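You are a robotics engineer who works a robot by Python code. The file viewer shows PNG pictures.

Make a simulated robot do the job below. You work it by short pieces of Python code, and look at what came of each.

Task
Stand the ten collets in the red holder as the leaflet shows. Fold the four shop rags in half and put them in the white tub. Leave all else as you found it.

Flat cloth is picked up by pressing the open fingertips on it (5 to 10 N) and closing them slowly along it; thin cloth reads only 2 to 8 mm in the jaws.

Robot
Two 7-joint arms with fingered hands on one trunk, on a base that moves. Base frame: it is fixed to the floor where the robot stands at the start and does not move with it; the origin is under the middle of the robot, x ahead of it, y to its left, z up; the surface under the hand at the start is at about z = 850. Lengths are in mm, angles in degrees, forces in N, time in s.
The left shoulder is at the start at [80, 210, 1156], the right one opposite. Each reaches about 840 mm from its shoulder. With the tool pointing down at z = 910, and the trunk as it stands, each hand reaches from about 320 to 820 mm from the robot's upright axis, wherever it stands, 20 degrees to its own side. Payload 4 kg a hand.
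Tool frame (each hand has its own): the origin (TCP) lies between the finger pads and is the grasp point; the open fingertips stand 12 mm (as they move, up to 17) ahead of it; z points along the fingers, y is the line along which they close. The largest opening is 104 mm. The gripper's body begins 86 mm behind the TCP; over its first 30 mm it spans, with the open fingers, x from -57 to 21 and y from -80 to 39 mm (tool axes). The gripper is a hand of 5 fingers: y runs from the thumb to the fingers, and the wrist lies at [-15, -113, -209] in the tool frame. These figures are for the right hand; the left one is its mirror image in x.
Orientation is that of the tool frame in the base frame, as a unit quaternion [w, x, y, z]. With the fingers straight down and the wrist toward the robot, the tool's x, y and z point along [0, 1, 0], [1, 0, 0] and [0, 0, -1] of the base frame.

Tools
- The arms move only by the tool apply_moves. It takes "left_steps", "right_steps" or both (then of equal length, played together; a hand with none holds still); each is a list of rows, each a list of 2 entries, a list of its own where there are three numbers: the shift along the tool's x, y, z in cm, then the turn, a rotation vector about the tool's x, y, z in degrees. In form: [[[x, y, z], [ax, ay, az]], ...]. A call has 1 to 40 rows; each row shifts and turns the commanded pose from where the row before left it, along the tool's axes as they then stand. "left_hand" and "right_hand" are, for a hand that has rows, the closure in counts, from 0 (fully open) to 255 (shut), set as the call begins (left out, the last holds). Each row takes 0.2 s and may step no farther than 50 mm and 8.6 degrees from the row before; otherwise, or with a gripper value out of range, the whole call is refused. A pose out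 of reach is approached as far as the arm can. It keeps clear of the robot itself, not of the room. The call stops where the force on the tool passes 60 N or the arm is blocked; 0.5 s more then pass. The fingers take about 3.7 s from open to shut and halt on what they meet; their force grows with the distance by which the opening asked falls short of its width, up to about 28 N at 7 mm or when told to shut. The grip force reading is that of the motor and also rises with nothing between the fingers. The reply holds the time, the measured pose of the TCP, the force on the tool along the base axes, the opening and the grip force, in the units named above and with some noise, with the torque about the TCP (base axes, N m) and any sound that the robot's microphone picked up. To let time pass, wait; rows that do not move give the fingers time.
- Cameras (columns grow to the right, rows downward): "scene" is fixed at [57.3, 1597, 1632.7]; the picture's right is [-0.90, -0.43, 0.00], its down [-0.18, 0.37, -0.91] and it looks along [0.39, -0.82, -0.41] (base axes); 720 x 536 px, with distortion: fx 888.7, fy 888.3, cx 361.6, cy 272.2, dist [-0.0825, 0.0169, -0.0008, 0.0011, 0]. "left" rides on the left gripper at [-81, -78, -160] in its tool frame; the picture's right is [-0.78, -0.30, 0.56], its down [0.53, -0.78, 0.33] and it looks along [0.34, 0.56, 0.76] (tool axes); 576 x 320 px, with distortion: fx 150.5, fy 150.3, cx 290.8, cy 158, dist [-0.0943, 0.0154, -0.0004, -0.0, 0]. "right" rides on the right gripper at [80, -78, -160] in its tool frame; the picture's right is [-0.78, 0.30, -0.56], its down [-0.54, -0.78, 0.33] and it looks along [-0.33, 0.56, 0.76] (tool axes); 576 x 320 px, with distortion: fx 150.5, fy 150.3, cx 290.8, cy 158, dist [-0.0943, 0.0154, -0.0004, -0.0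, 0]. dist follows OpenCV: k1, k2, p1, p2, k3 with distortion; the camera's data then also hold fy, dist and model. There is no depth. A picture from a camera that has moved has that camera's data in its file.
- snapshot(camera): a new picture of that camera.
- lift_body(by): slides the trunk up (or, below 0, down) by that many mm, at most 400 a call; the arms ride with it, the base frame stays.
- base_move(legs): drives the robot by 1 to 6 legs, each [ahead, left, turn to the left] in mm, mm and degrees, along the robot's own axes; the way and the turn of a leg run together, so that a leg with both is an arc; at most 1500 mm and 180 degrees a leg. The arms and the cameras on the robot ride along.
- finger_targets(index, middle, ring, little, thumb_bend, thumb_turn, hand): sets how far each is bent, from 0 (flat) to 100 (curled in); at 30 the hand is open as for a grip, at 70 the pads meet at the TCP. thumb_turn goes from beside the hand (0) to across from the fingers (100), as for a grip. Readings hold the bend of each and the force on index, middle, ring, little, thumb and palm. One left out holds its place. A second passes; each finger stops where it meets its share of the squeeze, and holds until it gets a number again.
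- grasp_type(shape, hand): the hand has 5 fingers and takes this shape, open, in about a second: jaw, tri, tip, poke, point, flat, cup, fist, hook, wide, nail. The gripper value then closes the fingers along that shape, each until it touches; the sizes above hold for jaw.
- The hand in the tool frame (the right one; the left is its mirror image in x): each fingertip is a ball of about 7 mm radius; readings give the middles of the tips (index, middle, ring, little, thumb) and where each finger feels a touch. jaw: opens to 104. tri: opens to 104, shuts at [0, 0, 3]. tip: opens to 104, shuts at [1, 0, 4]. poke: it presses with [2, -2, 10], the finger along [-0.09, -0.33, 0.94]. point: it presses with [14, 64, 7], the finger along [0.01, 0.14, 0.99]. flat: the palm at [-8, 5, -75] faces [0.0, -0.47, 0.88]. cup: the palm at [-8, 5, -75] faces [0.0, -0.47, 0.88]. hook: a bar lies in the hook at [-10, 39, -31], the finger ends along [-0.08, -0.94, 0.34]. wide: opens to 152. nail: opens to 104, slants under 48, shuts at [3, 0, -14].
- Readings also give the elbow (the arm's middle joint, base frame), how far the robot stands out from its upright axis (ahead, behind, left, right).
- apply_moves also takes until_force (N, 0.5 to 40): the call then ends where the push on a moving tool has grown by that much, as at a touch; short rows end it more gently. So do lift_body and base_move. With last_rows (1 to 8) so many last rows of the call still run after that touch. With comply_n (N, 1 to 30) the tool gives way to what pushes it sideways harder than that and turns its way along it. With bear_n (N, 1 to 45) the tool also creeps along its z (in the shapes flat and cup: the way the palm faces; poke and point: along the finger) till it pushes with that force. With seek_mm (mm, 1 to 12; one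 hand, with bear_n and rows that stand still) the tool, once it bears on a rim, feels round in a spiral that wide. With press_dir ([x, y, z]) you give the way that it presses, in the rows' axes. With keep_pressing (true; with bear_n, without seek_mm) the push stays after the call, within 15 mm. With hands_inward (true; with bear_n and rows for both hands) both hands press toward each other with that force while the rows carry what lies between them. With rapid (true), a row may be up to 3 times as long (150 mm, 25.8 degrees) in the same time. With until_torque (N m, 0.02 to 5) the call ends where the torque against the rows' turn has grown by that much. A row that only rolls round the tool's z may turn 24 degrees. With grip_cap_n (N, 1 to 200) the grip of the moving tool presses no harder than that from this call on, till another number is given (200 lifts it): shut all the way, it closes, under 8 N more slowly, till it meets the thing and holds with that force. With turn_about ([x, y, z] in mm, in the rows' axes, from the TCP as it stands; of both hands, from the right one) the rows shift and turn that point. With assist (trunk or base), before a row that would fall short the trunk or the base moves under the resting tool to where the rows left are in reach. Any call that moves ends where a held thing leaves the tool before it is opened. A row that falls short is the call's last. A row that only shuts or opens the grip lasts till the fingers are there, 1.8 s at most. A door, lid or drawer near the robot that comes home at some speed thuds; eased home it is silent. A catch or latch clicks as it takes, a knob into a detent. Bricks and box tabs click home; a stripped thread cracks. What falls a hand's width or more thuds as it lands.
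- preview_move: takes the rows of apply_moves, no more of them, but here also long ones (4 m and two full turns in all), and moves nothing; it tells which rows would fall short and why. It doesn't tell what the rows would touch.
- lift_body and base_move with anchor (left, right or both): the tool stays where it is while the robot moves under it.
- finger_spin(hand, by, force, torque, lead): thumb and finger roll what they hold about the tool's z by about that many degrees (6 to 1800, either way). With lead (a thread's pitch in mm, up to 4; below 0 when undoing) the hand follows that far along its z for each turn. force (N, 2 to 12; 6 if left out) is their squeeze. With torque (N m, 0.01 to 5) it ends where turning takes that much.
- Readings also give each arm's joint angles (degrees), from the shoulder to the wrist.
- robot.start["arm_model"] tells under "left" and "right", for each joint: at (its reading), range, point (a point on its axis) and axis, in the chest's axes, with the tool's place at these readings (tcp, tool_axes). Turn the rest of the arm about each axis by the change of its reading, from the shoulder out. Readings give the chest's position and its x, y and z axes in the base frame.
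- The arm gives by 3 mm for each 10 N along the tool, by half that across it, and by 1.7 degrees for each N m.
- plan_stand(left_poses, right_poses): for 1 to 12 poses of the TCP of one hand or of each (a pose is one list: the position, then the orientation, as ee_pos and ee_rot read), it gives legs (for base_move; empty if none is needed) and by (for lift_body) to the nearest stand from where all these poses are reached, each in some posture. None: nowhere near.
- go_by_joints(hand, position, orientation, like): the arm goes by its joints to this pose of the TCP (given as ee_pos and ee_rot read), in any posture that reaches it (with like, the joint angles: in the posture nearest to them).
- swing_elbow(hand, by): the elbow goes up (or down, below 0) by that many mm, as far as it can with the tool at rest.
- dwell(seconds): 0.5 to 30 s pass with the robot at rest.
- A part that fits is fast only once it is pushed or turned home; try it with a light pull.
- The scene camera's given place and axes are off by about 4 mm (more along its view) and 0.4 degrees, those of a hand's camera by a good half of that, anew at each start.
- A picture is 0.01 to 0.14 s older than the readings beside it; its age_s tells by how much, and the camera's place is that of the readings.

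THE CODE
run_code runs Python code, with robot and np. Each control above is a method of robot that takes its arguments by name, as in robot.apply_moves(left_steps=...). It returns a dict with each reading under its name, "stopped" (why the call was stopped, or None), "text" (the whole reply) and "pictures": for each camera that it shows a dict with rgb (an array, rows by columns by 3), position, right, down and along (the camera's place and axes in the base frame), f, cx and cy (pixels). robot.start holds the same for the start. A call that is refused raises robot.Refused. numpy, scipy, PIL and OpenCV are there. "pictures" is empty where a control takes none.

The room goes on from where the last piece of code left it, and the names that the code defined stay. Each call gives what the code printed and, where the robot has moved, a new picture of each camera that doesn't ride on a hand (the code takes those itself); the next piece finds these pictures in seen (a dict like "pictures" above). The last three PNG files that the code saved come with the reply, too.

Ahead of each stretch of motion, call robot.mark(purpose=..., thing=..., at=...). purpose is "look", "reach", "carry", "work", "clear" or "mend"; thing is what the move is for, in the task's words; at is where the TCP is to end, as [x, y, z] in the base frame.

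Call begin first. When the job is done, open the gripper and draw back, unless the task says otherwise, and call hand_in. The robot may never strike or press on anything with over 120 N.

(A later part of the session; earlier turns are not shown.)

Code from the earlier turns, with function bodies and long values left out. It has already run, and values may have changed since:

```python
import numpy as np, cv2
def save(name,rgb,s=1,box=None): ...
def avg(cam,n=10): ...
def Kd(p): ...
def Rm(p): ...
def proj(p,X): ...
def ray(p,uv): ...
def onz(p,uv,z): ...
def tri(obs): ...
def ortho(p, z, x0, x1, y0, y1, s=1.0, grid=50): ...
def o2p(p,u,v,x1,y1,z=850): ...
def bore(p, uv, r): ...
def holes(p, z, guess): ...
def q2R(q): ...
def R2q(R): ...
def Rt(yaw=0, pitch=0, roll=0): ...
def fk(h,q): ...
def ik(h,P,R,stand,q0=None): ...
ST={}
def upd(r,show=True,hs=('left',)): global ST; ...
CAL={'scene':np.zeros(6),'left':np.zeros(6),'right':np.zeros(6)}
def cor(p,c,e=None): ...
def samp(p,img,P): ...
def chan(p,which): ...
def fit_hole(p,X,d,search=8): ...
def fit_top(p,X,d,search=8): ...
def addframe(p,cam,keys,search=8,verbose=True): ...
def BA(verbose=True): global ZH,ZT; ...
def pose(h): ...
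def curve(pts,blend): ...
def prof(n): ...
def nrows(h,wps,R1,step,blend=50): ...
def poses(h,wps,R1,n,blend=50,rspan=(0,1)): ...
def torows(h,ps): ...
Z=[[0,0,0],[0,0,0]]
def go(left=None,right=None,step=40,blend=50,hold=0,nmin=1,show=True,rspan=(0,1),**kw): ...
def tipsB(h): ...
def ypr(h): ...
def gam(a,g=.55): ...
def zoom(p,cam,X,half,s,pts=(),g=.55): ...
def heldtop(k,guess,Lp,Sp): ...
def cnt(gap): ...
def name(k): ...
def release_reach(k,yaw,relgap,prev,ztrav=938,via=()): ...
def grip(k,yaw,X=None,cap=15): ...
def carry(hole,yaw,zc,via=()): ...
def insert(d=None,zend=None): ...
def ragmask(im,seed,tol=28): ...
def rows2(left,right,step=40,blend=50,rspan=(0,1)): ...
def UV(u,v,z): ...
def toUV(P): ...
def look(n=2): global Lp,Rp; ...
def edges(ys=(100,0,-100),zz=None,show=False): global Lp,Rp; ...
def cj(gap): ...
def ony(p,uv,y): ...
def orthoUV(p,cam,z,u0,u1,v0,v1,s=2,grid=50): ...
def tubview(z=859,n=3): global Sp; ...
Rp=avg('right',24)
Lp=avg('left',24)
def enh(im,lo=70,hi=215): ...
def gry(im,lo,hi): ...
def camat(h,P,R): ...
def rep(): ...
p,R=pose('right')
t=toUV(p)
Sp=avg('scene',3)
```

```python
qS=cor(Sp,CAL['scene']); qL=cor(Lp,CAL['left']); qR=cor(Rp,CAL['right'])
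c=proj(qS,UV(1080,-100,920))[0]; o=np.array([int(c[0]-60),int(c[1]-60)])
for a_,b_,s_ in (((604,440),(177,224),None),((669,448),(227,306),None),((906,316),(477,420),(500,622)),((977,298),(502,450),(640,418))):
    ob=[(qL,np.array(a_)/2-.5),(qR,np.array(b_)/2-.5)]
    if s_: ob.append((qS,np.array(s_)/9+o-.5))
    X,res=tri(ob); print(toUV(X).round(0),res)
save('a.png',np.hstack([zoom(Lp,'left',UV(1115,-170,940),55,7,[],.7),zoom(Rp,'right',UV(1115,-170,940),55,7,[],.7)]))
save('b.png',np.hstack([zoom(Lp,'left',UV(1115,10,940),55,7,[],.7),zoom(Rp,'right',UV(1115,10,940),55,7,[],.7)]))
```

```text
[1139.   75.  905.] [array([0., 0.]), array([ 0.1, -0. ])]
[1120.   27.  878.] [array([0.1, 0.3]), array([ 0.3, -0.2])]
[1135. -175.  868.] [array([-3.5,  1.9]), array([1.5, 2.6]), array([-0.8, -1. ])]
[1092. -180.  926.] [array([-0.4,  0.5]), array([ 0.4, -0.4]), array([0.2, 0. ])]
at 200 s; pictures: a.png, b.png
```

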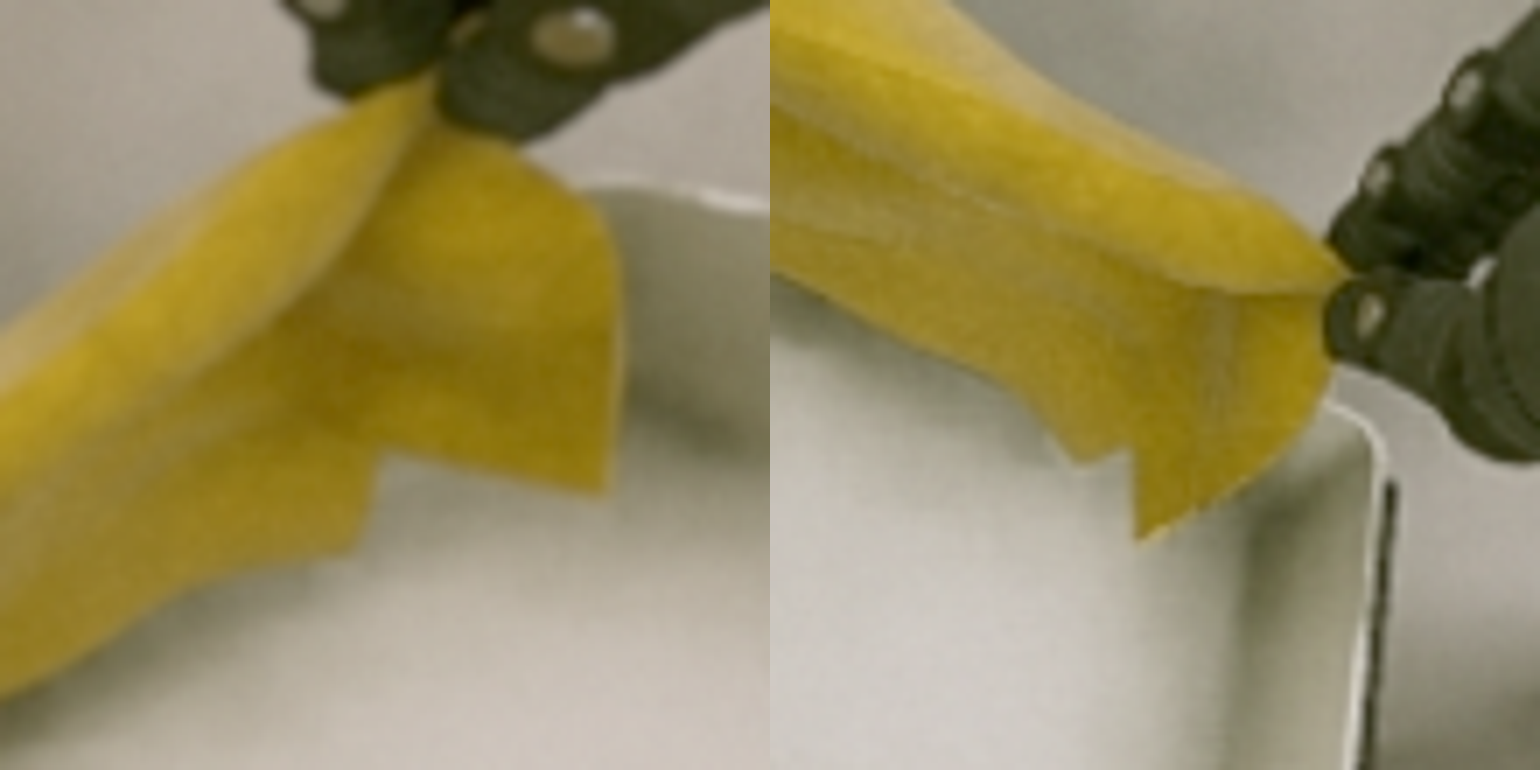

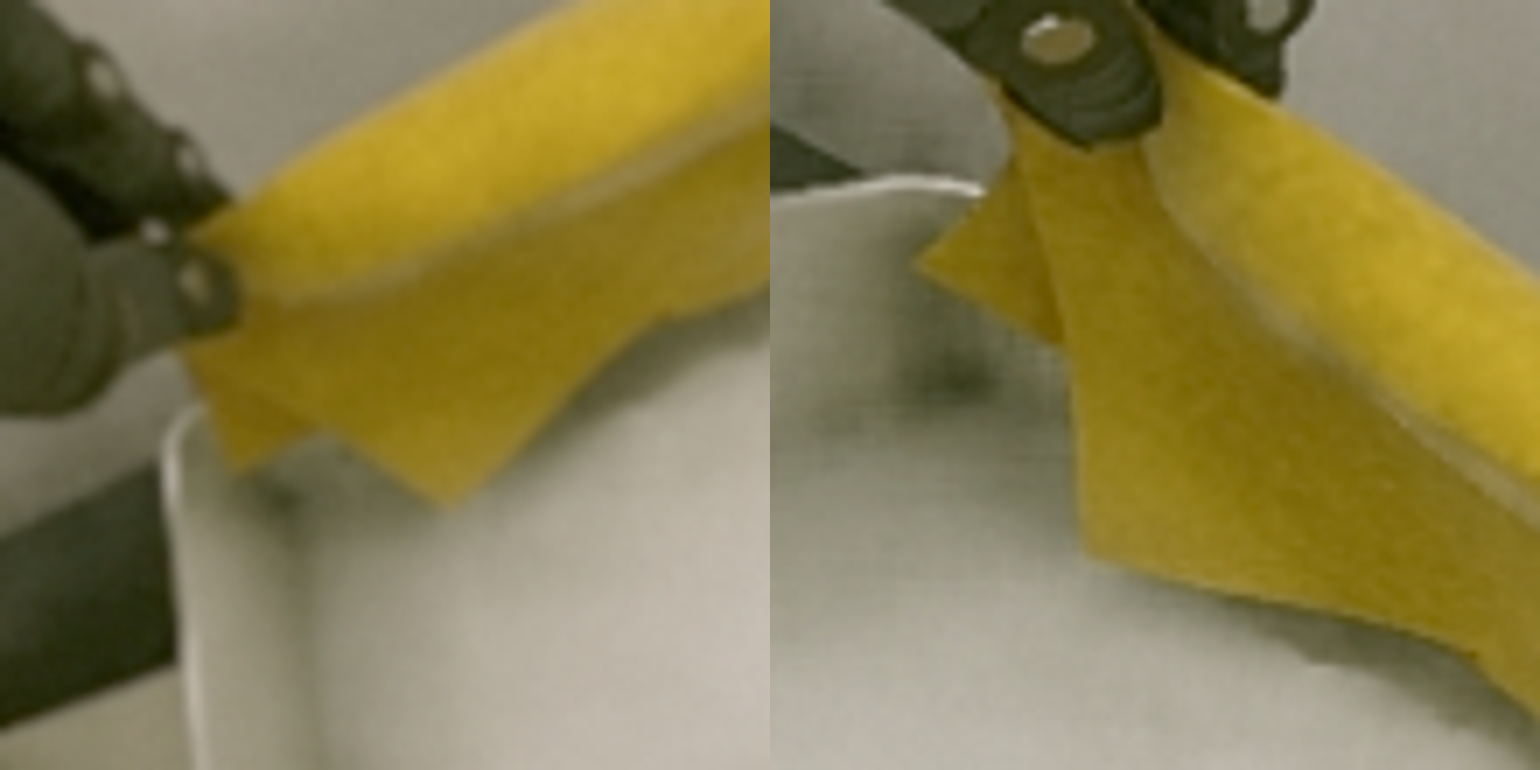

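```python
q1=camat('right',[1002.5,-65.5,884.4],Rt(7.2,6.3)); q2=camat('right',[1003.0,-65.5,867.0],Rt(7.1,6.2)); q3=camat('right',[1004.7,-64.6,889.5],Rt(7,8))
print('hover',[toUV(onz(q1,np.array(a_)/2-.5,859)[0]).round(0) for a_ in ((372,115),(332,105))])
print('shut',[toUV(onz(q2,np.array(a_)/2-.5,859)[0]).round(0) for a_ in ((360,91),(312,82))])
print('later',[toUV(onz(q3,np.array(a_)/2-.5,859)[0]).round(0) for a_ in ((357,126),(312,121))])
print(ST['left_fingertips'],ST['right_fingertips'])
```

```text
hover [array([1097.,   27.,  859.]), array([1080.,   46.,  859.])]
shut [array([1090.,   32.,  859.]), array([1068.,   49.,  859.])]
later [array([1090.,   30.,  859.]), array([1067.,   47.,  859.])]
[[-5.2, 5.5, 5.3], [11.9, 3.9, 3.8], [26.3, 0.9, 0.2], [42.1, 2.4, -11.8], [-0.3, -6.8, 4.2]] [[5.9, 0.7, 4.1], [-10.2, 3.6, 5.6], [-27.0, -0.4, 1.1], [-43.4, 0.4, -11.6], [0.4, -11.0, 4.1]]
at 200 s; pictures: none, as the robot has not moved
```

```python
robot.mark(purpose='mend',thing='yellow shop rag',at=UV(965,20,952).tolist())
vl,vr=20,-183
W=lambda v:[UV(900,v,1040),UV(800,v,1040),UV(780,v,990),UV(835,v,958),UV(965,v,952)]
a=rows2((W(vl),Rt(7,0)),(W(vr),Rt(7,0)),step=22,blend=35,rspan=(0,.55)); print(len(a['left_steps']))
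pv=robot.preview_move(**a); print(pv['text'][:100])
if pv['text'].startswith('every'):
    upd(robot.apply_moves(**a),hs=('left','right'))
    tubview(859)
```

```text
27
every row is in reach
left fingertips at the last pose, as now bent (base frame): [[961.0, 132.0, 94
t=205.9 stop=None | left p=[954.8, 137.2, 951.8] F=[0.2, 0.6, 2.6] gap=0.0 gf=27.3 ff=[0.0, 0.0, 0.0, 0.0, 0.0, 0.1] | right p=[979.0, -64.5, 952.5] F=[-0.2, -0.7, 0.8] gap=0.0 gf=28.4 ff=[0.0, 0.0, 0.1, 0.1, 0.1, 0.0]
at 207 s; pictures: scene, l.png, a.png, b.png
```

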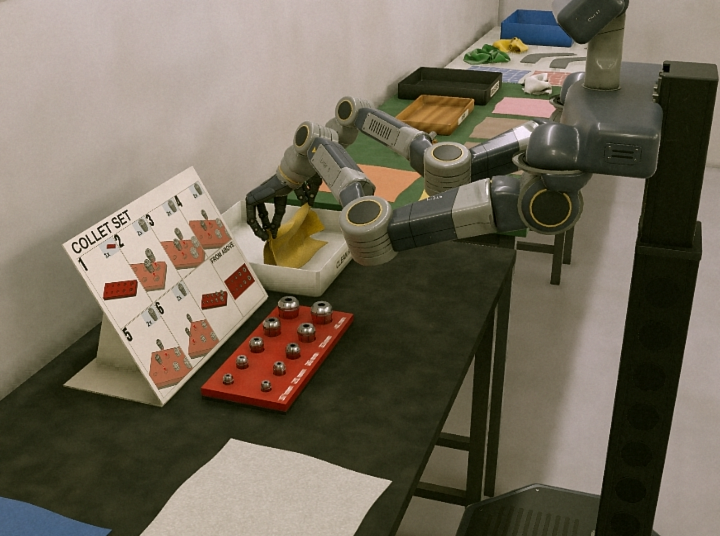

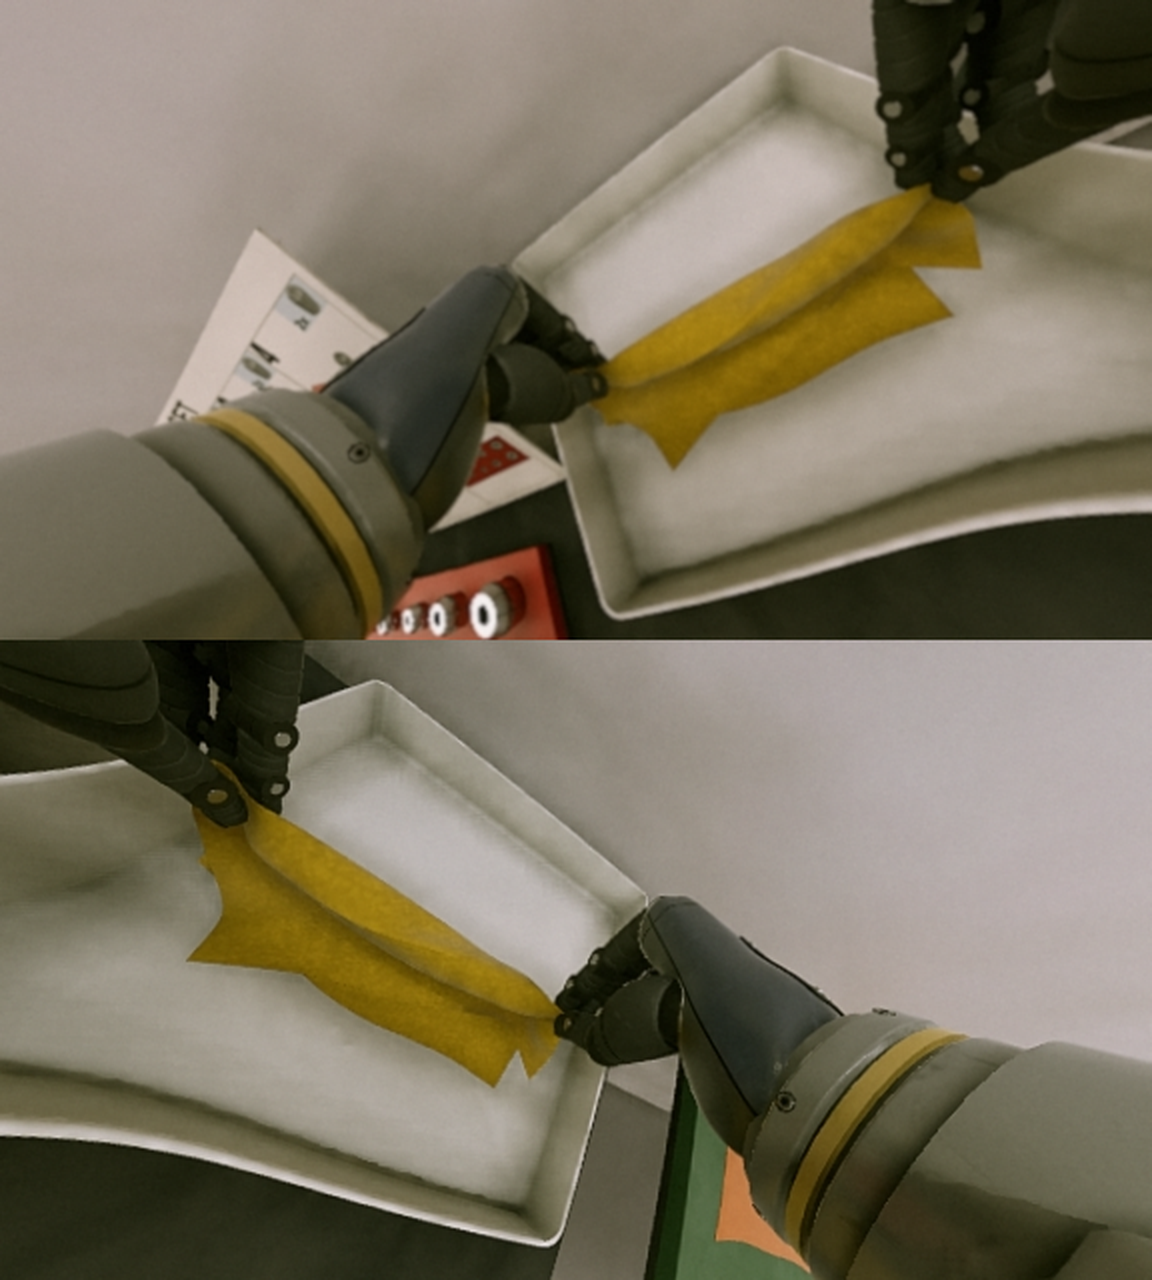

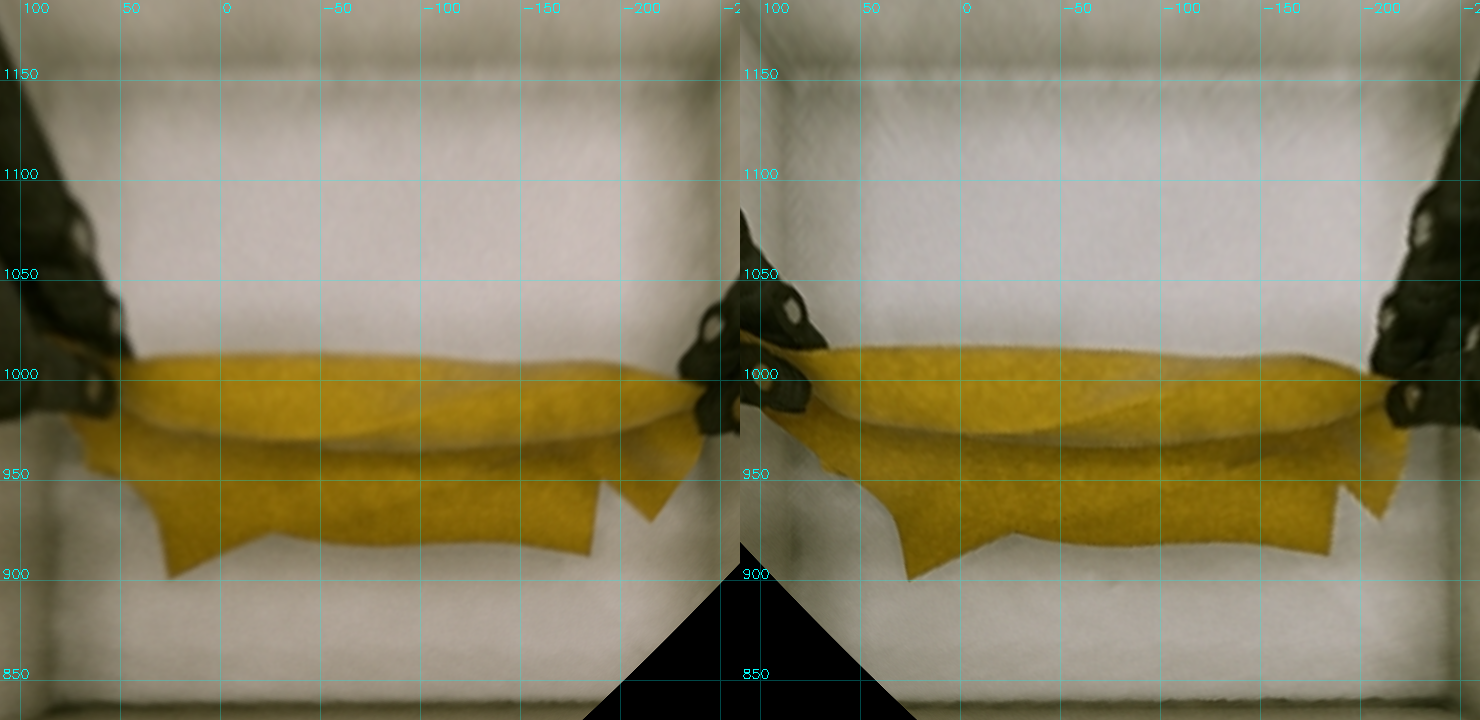

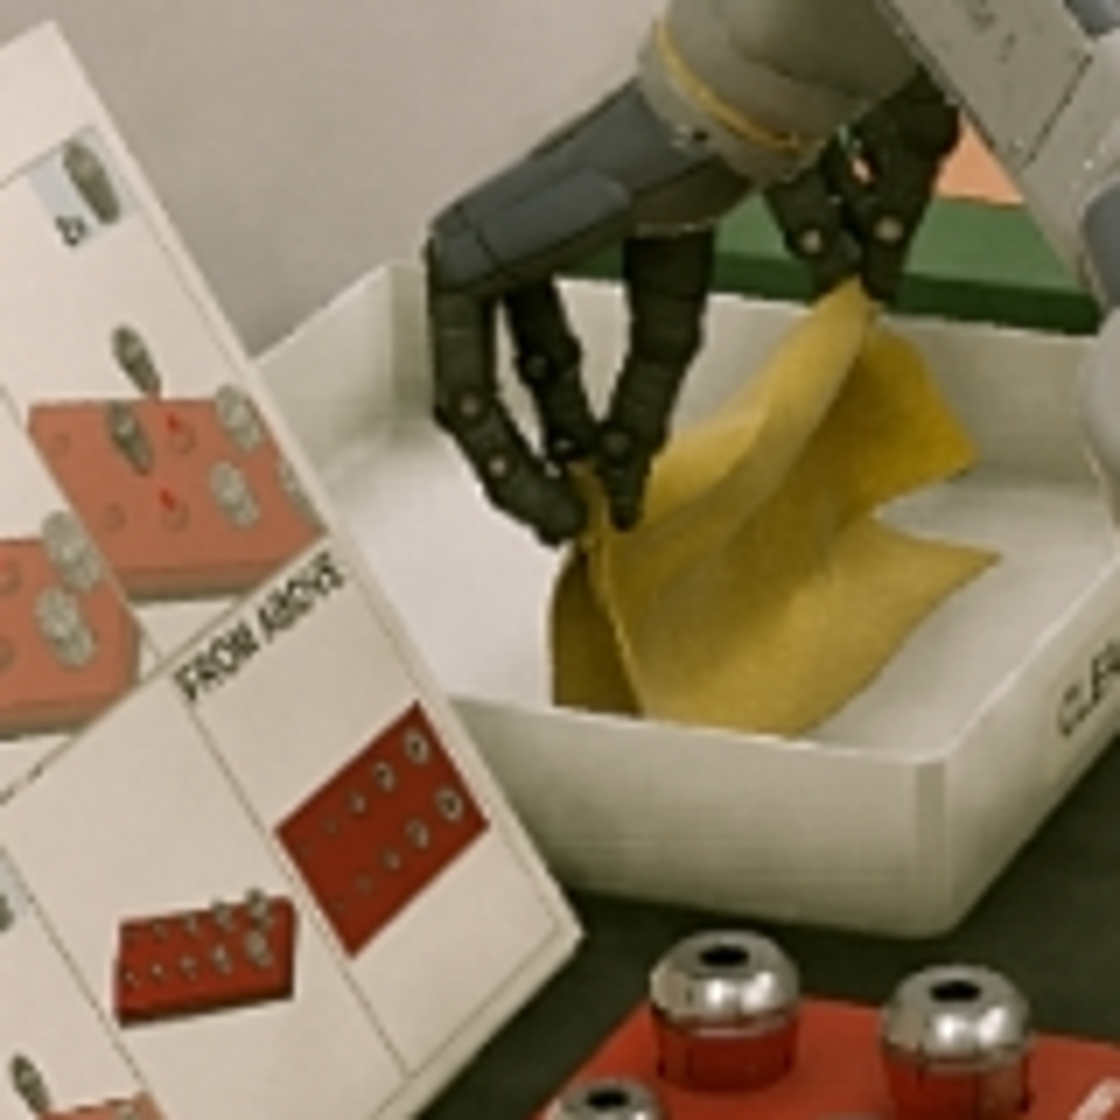

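```python
go(left=([UV(985,22,947),UV(1005,25,930)],Rt(-2,0)),right=([UV(958,-178,940),UV(958,-173,924)],Rt(-2,0)),step=9,blend=15)
tubview(859)
```

```text
t=209.3 stop=None | left p=[994.8, 147.5, 930.0] F=[-1.2, -0.1, 2.2] gap=0.0 gf=28.2 ff=[0.0, 0.1, 0.1, 0.0, 0.0, 0.0] | right p=[971.8, -54.4, 924.1] F=[-0.1, 0.5, 0.4] gap=0.0 gf=27.7 ff=[0.0, 0.0, 0.0, 0.0, 0.1, 0.0]
at 209 s; pictures: scene, l.png, a.png, b.png
```

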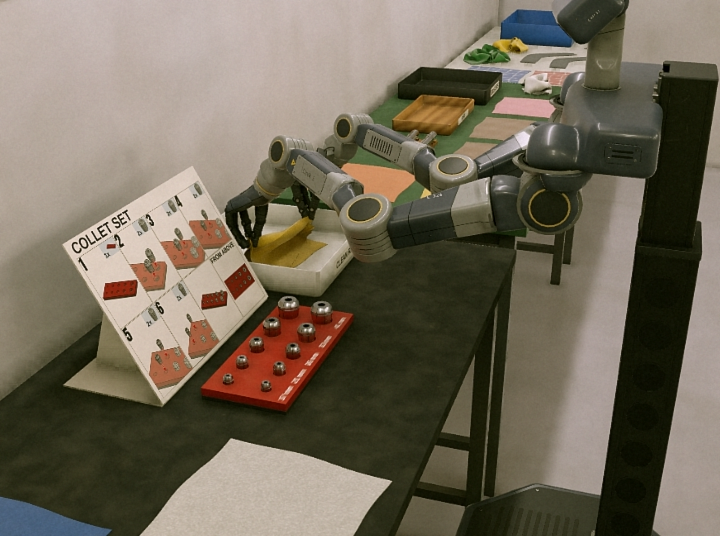

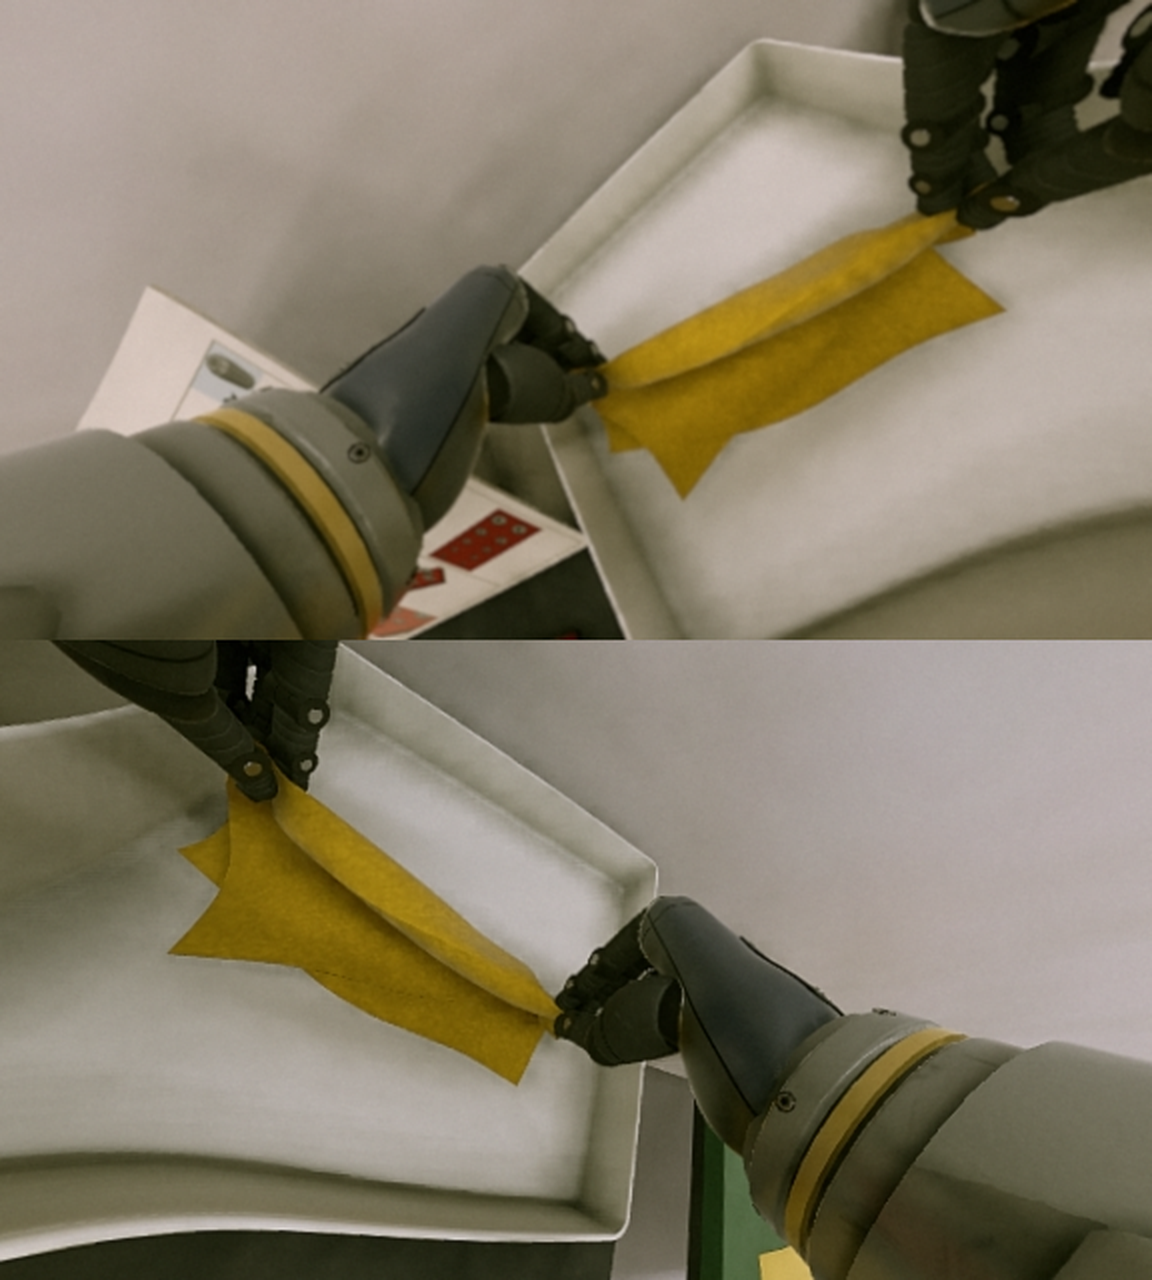

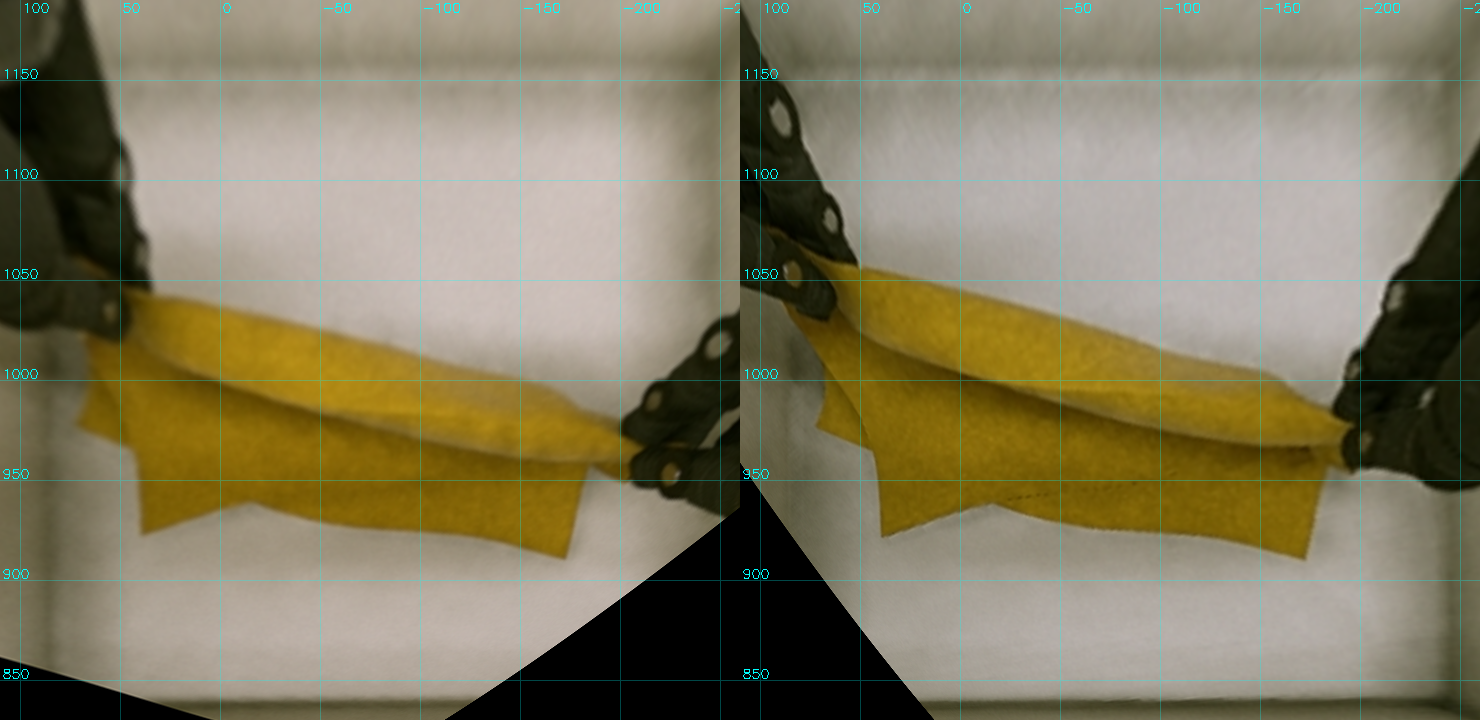

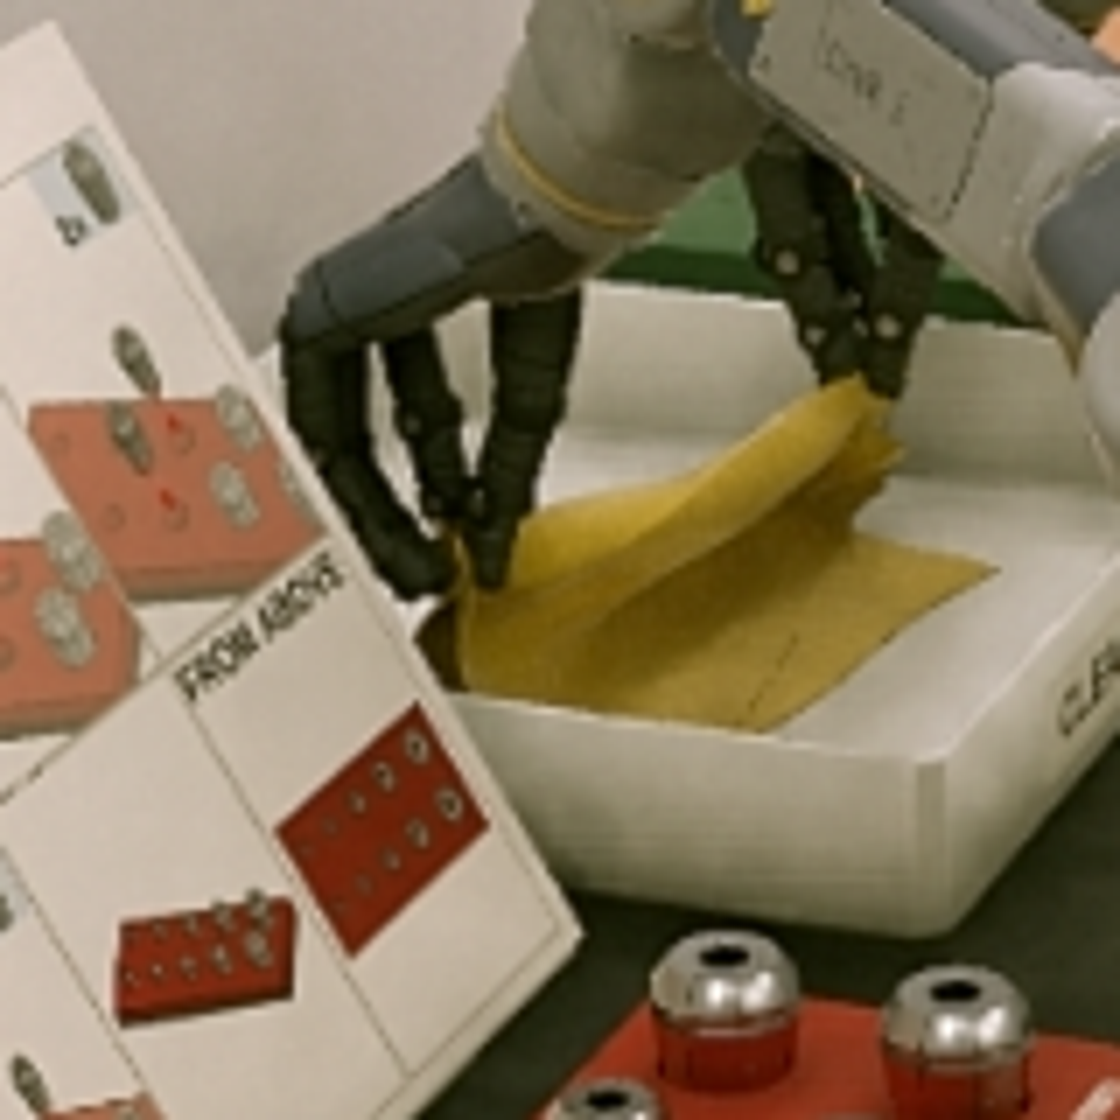

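```python
go(left=([UV(1020,27,917),UV(1035,27,897)],Rt(-2,0)),right=([UV(950,-162,938),UV(931,-146,937)],Rt(-6,0)),step=8,blend=15)
tubview(859)
```

```text
t=211.0 stop=None | left p=[1024.5, 152.8, 897.2] F=[1.0, 1.1, 1.6] gap=0.0 gf=28.1 ff=[0.0, 0.0, 0.1, 0.1, 0.1, 0.0] | right p=[942.6, -31.3, 937.2] F=[0.9, 0.6, 0.9] gap=0.0 gf=27.3 ff=[0.1, 0.0, 0.0, 0.0, 0.0, 0.2]
at 211 s; pictures: scene, l.png, a.png, b.png
```

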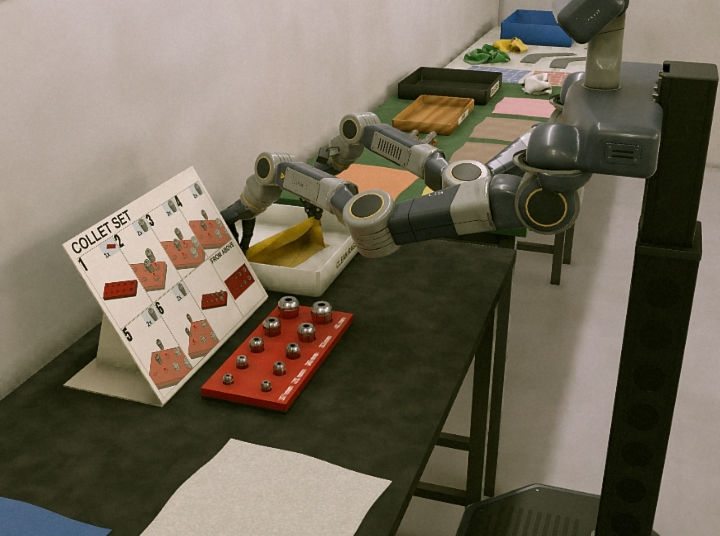

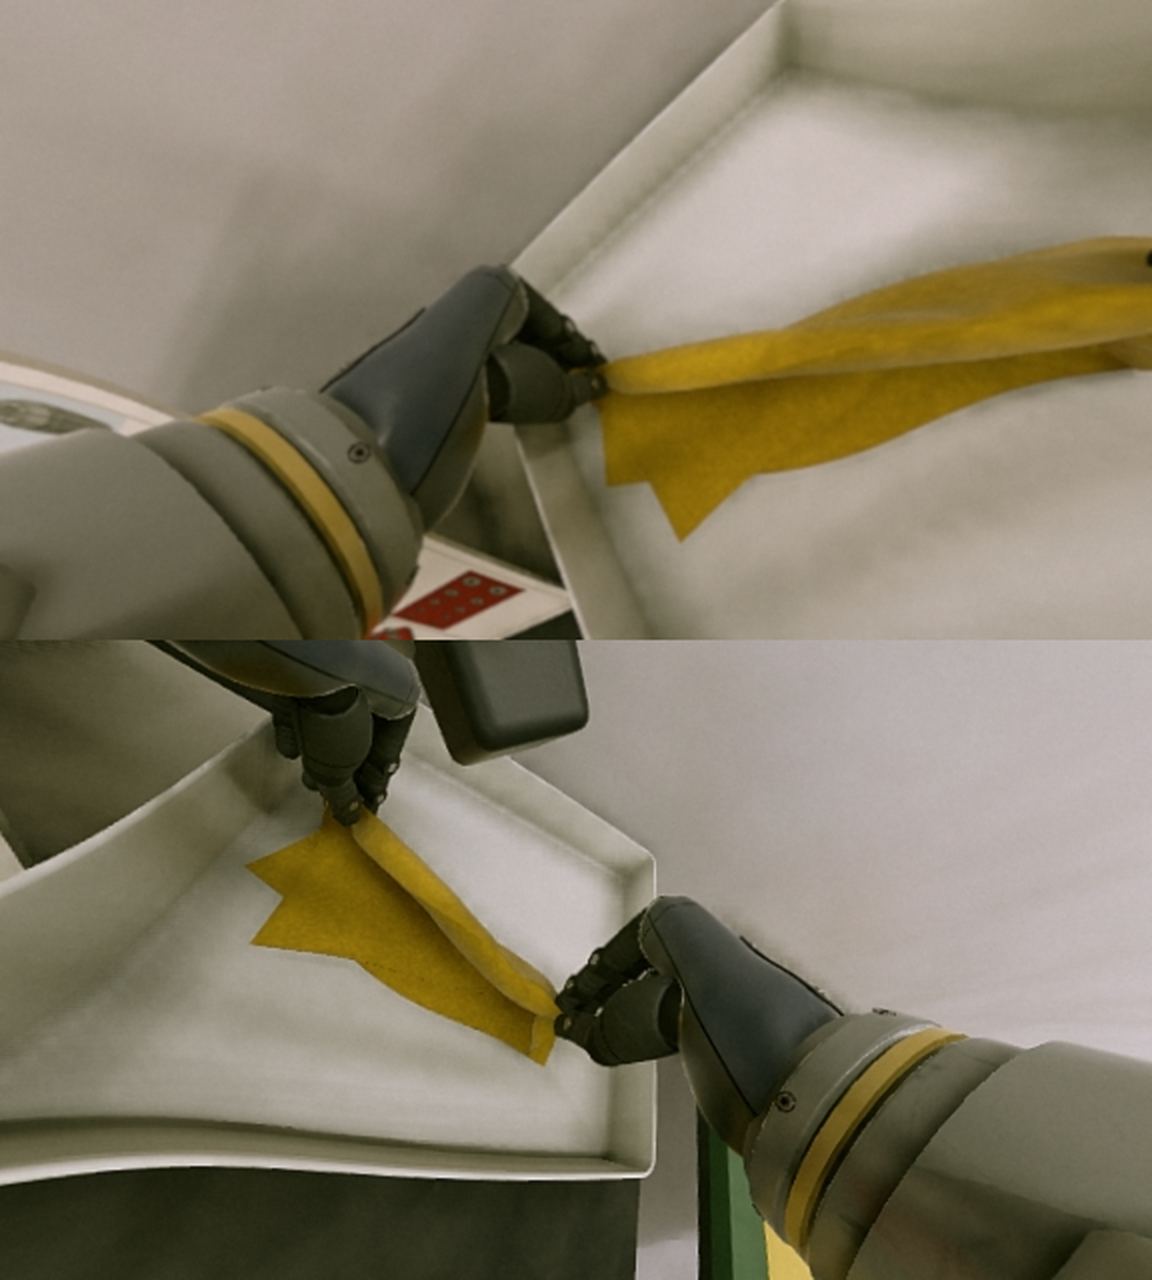

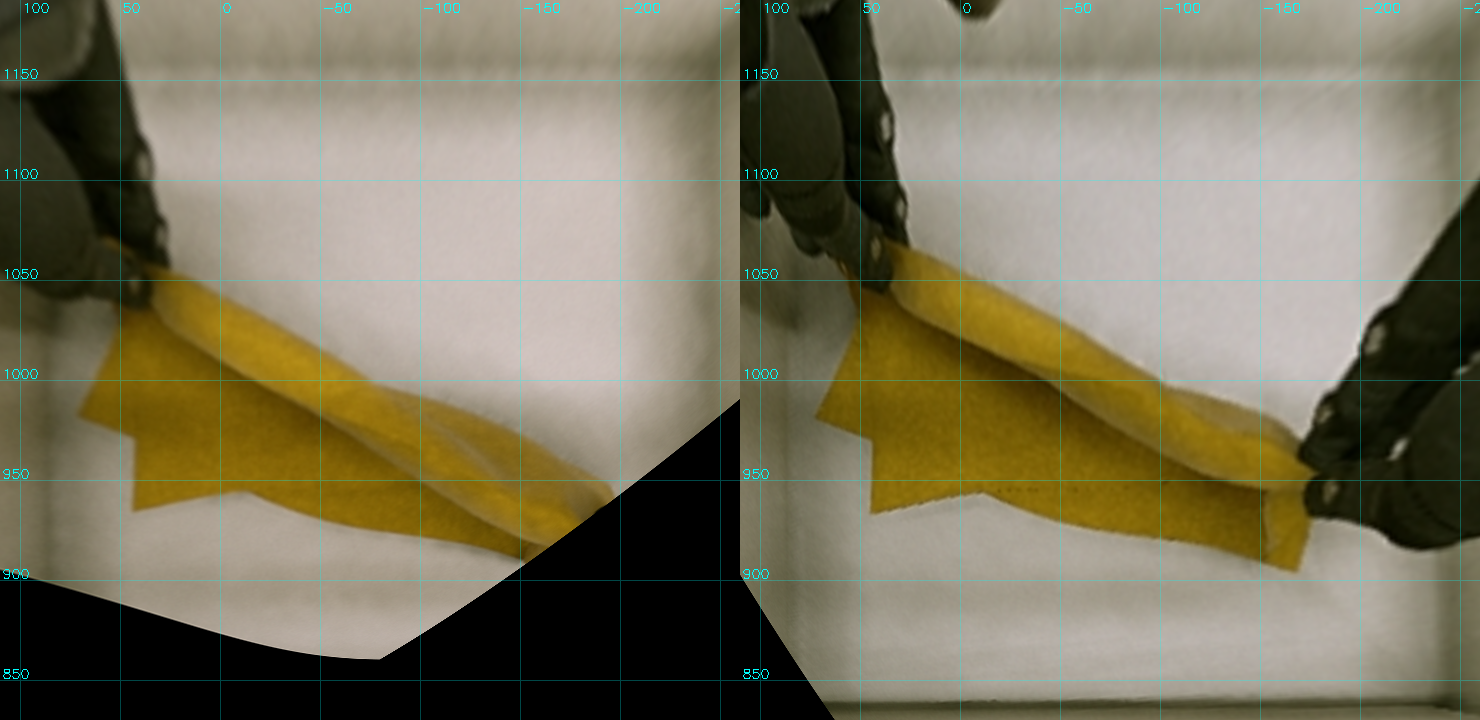

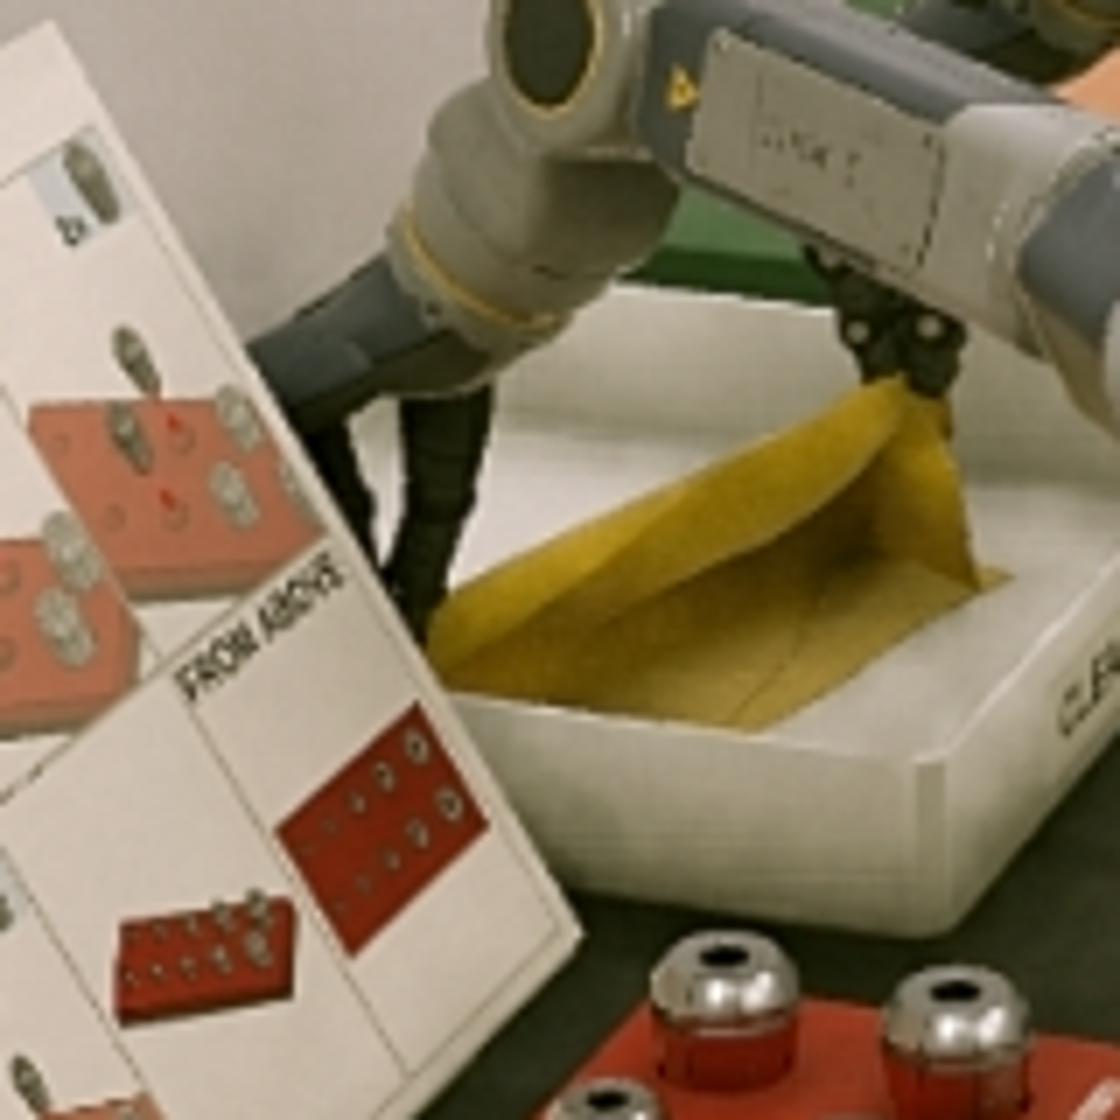

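```python
go(left=([UV(1042,25,888),UV(1047,24,876)],Rt(0,0)),right=([UV(962,-168,922),UV(992,-175,893),UV(1003,-176,873)],Rt(0,0)),step=10,blend=15)
upd(robot.apply_moves(right_steps=[Z],right_hand=cj(16)),hs=('right',))
go(right=([UV(1003,-179,900)],Rt(0,-3)),step=10)
tubview(860,4)
```

```text
t=213.7 stop=None | left p=[1035.1, 151.1, 877.1] F=[-1.4, 1.3, 5.0] gap=0.0 gf=28.2 ff=[0.1, 0.1, 0.0, 0.0, 0.0, 0.0] | right p=[1016.4, -53.5, 876.3] F=[-1.0, -0.3, 7.9] gap=0.0 gf=27.6 ff=[0.0, 0.1, 0.0, 0.0, 0.0, 0.0]
t=216.3 stop=None | right p=[1017.9, -53.8, 878.7] F=[0.0, 1.4, 1.4] gap=17.6 gf=0.0 ff=[0.0, 0.0, 0.1, 0.0, 0.0, 0.1]
t=217.9 stop=None | right p=[1016.7, -54.2, 893.8] F=[-0.1, -0.1, 0.9] gap=13.7 gf=0.0 ff=[0.1, 0.0, 0.1, 0.0, 0.0, 0.1]
at 218 s; pictures: scene, l.png, a.png, b.png
```

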